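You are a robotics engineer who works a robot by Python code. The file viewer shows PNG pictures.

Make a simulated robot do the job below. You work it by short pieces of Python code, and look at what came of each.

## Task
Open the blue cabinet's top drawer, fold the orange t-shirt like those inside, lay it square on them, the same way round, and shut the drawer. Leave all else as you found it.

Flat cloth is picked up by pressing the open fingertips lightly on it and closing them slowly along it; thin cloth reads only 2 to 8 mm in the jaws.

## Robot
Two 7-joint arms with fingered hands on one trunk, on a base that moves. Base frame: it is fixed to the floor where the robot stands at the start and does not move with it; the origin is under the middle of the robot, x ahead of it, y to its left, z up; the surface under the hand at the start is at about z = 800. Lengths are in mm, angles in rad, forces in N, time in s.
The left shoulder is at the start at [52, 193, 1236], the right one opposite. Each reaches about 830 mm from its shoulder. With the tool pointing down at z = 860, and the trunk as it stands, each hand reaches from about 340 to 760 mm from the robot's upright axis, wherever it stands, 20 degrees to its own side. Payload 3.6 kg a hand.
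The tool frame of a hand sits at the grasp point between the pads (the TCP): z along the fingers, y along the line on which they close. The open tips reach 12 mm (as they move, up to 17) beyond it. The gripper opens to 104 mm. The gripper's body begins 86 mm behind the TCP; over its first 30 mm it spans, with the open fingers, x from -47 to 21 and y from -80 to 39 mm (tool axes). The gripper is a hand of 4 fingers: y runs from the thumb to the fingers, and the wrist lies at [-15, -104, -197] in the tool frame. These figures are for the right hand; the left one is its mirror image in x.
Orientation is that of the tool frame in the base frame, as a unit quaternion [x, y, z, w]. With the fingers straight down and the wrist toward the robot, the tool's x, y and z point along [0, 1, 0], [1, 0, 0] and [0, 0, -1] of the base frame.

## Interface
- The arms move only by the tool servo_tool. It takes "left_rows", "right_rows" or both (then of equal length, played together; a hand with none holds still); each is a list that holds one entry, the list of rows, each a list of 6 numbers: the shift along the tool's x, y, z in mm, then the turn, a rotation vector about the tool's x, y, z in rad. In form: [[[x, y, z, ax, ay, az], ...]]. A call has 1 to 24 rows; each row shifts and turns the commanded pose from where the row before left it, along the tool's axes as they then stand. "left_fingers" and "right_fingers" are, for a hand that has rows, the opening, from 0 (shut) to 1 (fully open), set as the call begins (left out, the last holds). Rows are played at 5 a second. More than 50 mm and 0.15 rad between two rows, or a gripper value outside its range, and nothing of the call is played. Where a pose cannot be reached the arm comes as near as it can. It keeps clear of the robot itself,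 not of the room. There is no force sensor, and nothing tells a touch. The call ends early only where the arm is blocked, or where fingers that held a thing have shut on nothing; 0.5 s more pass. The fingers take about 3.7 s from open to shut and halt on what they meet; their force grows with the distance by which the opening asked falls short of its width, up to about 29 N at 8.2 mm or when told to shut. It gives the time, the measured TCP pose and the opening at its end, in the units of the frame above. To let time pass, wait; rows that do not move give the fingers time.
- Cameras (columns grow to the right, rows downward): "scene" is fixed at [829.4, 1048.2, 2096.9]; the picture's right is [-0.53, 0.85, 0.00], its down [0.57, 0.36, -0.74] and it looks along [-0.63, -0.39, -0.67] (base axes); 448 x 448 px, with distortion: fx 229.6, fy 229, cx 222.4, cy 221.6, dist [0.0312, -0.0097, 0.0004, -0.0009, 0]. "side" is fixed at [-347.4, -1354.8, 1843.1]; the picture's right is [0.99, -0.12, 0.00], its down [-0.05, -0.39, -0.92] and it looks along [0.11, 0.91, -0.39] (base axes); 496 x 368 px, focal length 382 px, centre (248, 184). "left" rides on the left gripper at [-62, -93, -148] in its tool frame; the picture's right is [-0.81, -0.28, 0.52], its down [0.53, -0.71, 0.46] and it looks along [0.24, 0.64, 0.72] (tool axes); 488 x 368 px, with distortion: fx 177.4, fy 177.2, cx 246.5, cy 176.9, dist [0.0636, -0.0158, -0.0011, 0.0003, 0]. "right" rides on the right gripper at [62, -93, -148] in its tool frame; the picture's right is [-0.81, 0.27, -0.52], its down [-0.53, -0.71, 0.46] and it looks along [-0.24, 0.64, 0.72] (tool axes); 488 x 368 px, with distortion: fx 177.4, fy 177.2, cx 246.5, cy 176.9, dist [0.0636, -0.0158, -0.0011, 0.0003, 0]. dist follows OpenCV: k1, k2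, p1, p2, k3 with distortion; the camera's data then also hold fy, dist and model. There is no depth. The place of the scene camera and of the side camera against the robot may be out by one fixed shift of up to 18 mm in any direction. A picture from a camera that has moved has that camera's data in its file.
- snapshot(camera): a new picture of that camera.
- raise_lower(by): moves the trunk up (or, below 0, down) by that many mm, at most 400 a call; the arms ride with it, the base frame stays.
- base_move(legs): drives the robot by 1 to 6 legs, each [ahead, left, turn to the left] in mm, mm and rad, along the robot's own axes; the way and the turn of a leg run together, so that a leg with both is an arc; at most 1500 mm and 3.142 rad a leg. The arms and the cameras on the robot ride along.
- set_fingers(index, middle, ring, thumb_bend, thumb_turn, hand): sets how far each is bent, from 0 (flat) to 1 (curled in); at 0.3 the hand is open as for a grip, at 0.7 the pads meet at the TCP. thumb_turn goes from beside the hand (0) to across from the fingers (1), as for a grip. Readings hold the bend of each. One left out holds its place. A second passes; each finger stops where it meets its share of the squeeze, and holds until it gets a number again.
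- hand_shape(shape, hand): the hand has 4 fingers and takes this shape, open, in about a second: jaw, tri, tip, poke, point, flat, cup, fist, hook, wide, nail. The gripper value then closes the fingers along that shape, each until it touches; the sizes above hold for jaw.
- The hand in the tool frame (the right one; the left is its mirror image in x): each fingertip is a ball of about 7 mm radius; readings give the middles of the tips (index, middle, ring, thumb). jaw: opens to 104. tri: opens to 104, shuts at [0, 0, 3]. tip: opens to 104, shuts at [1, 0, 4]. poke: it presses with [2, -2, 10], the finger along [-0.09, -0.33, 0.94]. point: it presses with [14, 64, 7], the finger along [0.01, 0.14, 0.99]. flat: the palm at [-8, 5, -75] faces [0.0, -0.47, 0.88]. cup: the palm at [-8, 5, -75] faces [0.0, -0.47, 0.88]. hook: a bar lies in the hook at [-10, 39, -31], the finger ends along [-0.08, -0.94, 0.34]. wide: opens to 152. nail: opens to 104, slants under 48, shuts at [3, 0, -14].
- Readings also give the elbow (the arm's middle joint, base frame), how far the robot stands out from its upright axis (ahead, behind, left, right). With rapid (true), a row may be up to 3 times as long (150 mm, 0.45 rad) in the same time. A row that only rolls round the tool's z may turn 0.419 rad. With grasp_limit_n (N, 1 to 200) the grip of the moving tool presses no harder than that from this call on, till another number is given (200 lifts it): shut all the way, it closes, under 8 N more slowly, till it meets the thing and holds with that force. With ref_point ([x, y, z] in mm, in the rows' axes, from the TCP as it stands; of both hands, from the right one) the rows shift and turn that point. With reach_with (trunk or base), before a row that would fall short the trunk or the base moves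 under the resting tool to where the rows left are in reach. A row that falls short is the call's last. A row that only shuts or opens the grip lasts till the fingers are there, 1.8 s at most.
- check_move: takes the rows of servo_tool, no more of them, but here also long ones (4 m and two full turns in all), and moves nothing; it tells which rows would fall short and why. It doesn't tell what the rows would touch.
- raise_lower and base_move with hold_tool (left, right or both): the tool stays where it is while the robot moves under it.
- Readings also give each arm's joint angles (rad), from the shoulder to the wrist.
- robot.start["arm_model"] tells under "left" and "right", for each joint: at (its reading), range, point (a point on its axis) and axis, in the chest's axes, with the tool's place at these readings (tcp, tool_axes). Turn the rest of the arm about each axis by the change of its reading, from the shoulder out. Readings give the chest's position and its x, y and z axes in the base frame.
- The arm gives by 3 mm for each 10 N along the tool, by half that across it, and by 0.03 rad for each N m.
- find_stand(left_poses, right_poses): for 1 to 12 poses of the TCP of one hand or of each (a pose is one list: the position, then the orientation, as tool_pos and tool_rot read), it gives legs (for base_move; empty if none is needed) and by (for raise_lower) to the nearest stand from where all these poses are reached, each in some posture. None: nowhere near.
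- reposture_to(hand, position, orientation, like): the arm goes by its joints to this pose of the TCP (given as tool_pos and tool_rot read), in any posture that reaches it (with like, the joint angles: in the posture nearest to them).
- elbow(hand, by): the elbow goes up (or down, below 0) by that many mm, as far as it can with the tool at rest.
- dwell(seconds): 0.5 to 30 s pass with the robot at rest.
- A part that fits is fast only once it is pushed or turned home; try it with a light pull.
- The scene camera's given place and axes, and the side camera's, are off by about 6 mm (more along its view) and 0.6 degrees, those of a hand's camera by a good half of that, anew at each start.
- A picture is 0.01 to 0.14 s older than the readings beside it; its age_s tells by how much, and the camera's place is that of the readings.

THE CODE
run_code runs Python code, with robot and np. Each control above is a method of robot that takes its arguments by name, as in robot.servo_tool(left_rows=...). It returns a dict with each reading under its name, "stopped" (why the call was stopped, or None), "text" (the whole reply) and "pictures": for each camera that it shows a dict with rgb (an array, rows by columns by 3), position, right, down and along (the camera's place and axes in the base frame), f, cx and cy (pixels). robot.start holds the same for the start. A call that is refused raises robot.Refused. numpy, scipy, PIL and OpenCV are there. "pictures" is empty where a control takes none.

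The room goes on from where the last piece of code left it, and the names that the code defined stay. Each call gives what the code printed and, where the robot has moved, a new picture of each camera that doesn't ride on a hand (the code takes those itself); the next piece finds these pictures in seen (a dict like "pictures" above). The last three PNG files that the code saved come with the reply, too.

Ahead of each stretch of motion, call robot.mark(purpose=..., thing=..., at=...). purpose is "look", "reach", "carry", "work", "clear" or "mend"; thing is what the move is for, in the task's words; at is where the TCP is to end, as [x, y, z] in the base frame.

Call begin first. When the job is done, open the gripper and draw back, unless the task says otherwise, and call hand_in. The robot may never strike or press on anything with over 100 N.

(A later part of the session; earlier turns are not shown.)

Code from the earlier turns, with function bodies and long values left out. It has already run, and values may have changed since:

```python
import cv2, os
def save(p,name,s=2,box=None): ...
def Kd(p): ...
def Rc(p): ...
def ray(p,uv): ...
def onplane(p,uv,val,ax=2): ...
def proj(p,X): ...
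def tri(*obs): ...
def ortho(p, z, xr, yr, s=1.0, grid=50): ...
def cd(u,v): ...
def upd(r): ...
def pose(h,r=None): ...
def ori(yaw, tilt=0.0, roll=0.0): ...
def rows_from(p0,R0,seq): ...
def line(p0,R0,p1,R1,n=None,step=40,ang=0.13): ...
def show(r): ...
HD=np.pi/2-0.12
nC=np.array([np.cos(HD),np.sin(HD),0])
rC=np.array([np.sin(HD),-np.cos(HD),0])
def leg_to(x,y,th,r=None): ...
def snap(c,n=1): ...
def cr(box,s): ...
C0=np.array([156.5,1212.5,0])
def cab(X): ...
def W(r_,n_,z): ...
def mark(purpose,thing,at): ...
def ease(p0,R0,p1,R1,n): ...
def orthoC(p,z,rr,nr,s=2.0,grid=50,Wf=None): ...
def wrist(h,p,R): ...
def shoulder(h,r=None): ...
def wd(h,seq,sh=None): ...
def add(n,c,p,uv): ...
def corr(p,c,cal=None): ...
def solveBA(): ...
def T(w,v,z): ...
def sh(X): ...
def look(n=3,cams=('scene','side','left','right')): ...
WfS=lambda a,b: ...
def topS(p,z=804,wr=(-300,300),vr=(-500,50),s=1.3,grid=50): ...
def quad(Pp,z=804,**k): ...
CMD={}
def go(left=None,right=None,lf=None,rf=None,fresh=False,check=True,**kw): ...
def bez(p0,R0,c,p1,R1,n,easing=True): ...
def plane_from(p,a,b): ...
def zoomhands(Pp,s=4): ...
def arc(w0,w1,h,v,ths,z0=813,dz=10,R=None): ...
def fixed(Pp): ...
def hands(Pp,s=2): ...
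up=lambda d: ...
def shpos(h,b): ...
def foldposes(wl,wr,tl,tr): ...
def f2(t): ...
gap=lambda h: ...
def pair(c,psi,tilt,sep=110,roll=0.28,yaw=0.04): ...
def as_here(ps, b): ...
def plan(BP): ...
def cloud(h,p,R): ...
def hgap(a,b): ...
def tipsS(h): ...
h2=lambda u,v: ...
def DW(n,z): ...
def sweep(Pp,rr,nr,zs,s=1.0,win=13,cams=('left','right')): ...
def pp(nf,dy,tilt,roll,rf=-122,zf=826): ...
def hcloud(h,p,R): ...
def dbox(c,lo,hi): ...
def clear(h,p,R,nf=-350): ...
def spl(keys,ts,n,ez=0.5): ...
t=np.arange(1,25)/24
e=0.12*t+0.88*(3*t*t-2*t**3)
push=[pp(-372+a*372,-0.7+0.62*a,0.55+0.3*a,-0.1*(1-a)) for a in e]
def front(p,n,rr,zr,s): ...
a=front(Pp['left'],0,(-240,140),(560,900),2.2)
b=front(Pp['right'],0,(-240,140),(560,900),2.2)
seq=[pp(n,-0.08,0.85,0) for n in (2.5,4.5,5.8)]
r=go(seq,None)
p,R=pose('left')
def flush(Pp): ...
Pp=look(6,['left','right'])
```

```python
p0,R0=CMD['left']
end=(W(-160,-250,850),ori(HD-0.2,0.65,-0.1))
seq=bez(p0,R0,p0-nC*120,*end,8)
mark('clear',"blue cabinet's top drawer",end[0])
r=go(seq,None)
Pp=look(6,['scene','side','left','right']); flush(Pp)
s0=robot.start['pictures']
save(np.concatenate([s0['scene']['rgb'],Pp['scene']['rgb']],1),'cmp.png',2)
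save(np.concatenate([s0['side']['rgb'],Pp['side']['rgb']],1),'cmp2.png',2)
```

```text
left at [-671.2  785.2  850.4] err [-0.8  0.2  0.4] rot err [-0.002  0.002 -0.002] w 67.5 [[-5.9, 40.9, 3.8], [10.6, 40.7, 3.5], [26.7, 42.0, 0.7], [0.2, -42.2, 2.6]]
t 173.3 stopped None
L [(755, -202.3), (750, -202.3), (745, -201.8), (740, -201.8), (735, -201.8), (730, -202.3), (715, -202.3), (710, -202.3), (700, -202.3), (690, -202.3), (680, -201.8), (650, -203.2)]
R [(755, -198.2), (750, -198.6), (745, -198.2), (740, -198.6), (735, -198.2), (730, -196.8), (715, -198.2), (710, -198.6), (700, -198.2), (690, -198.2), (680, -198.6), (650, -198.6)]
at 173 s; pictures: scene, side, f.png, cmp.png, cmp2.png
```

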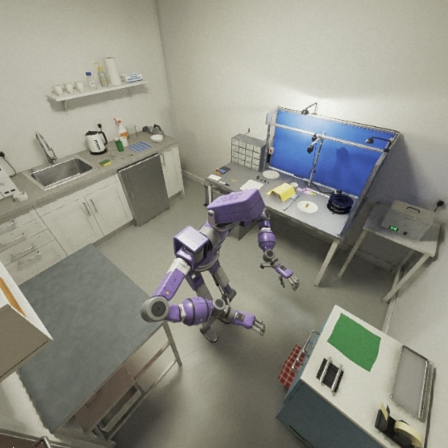

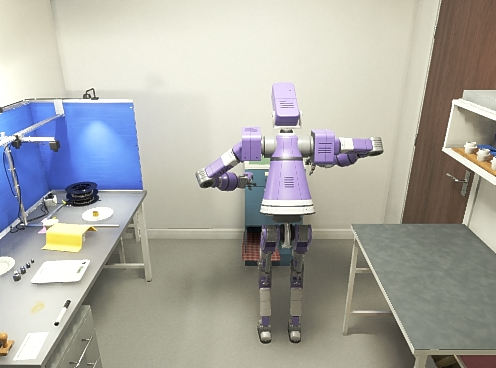

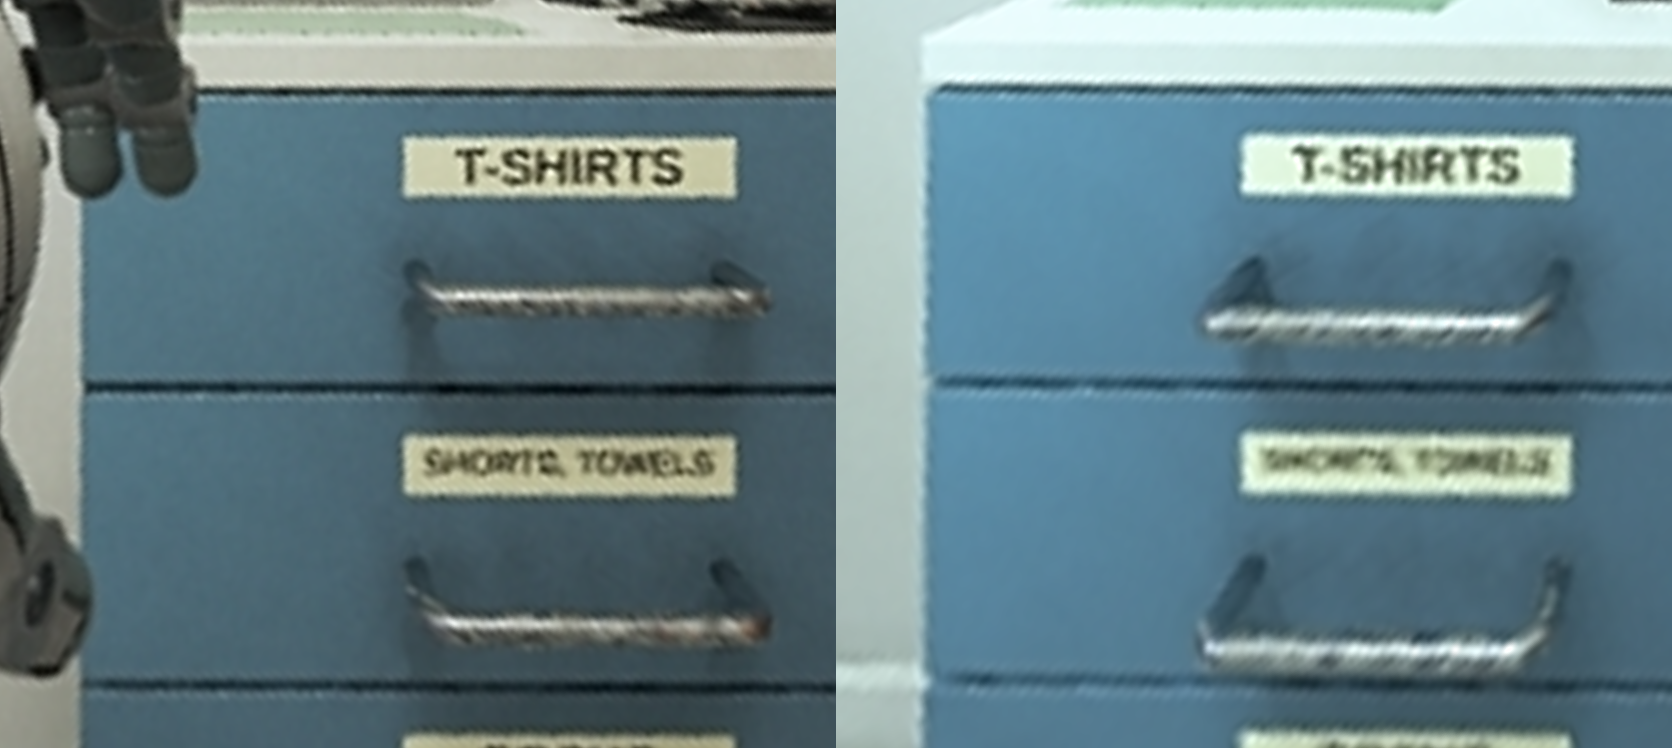

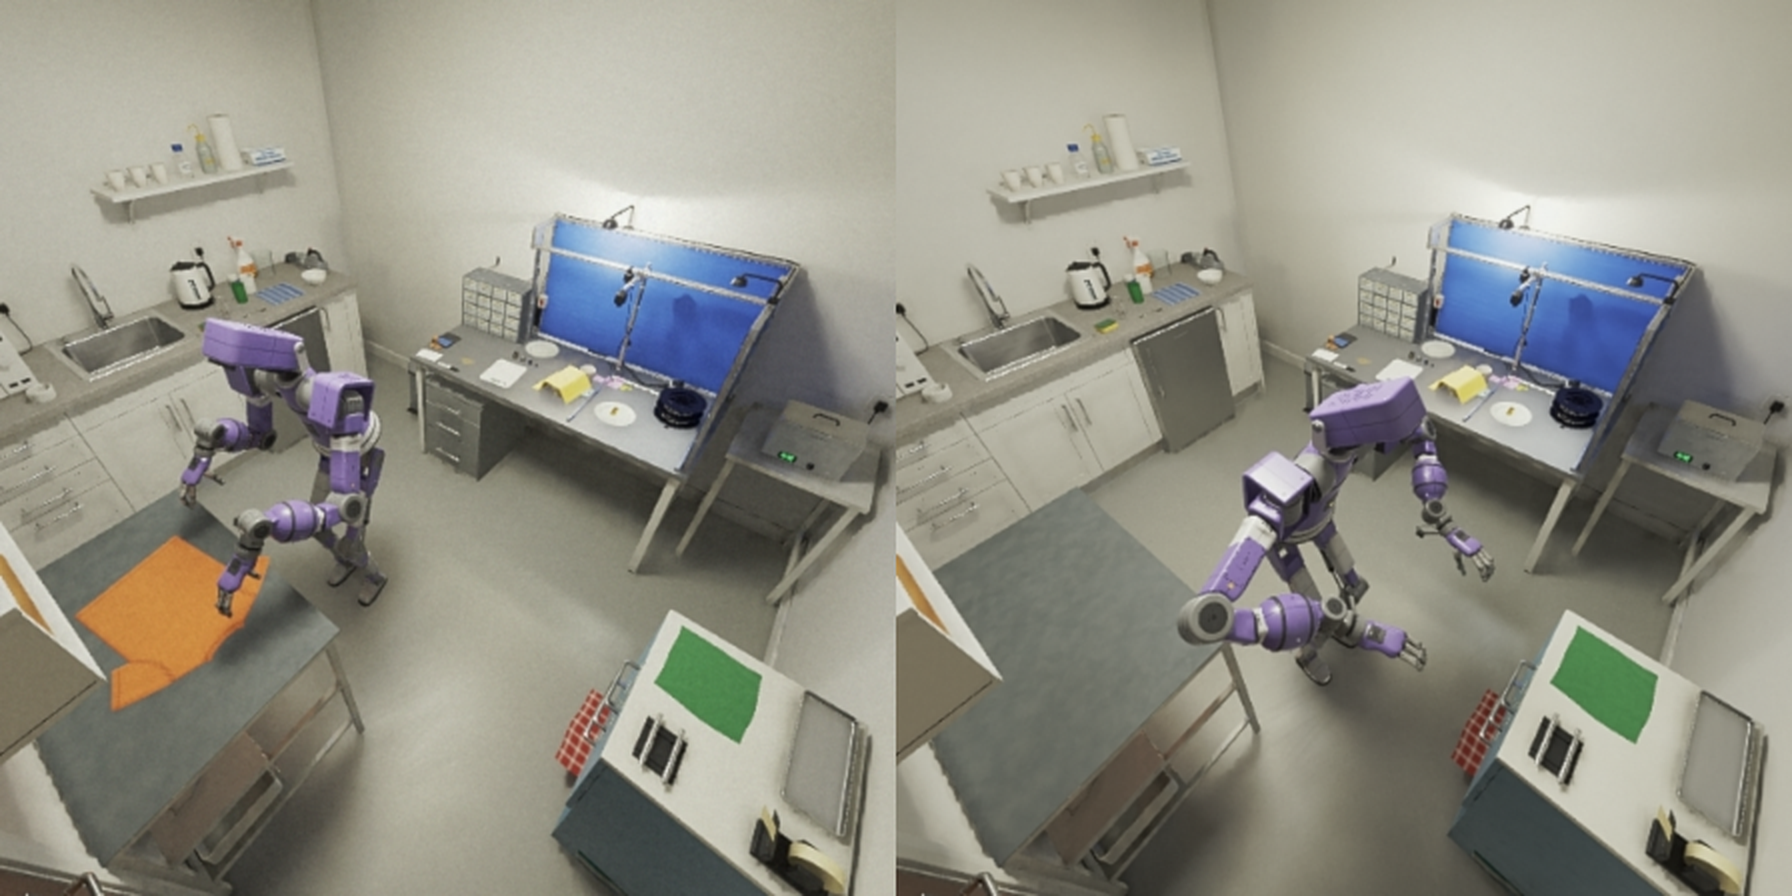

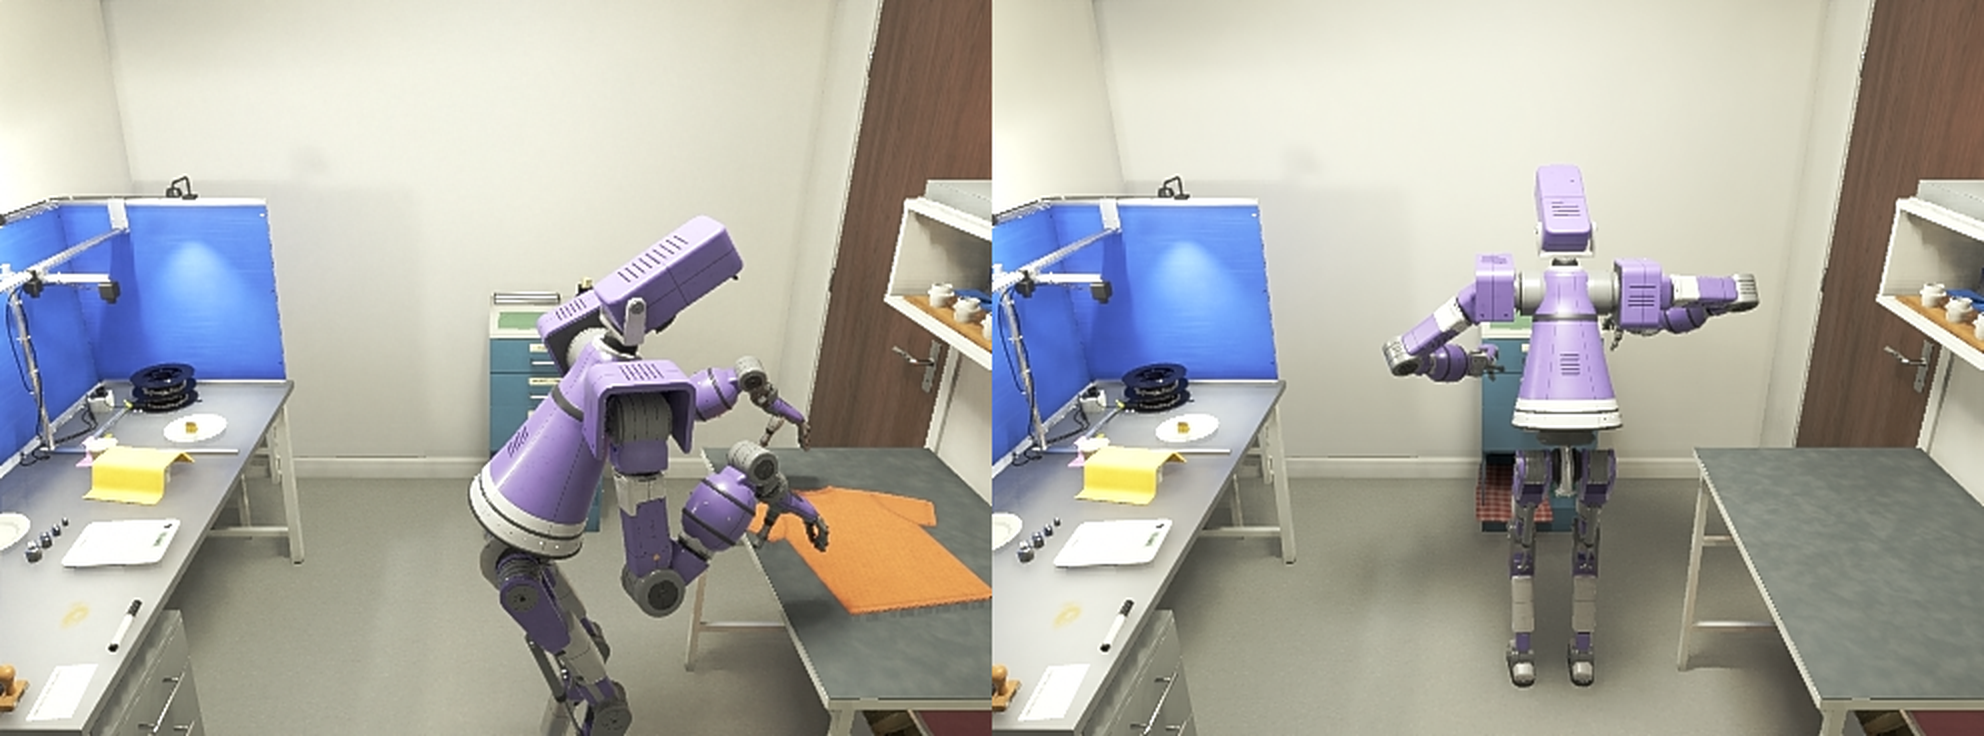

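Request:
hand_in()

```text
Handed in.
```

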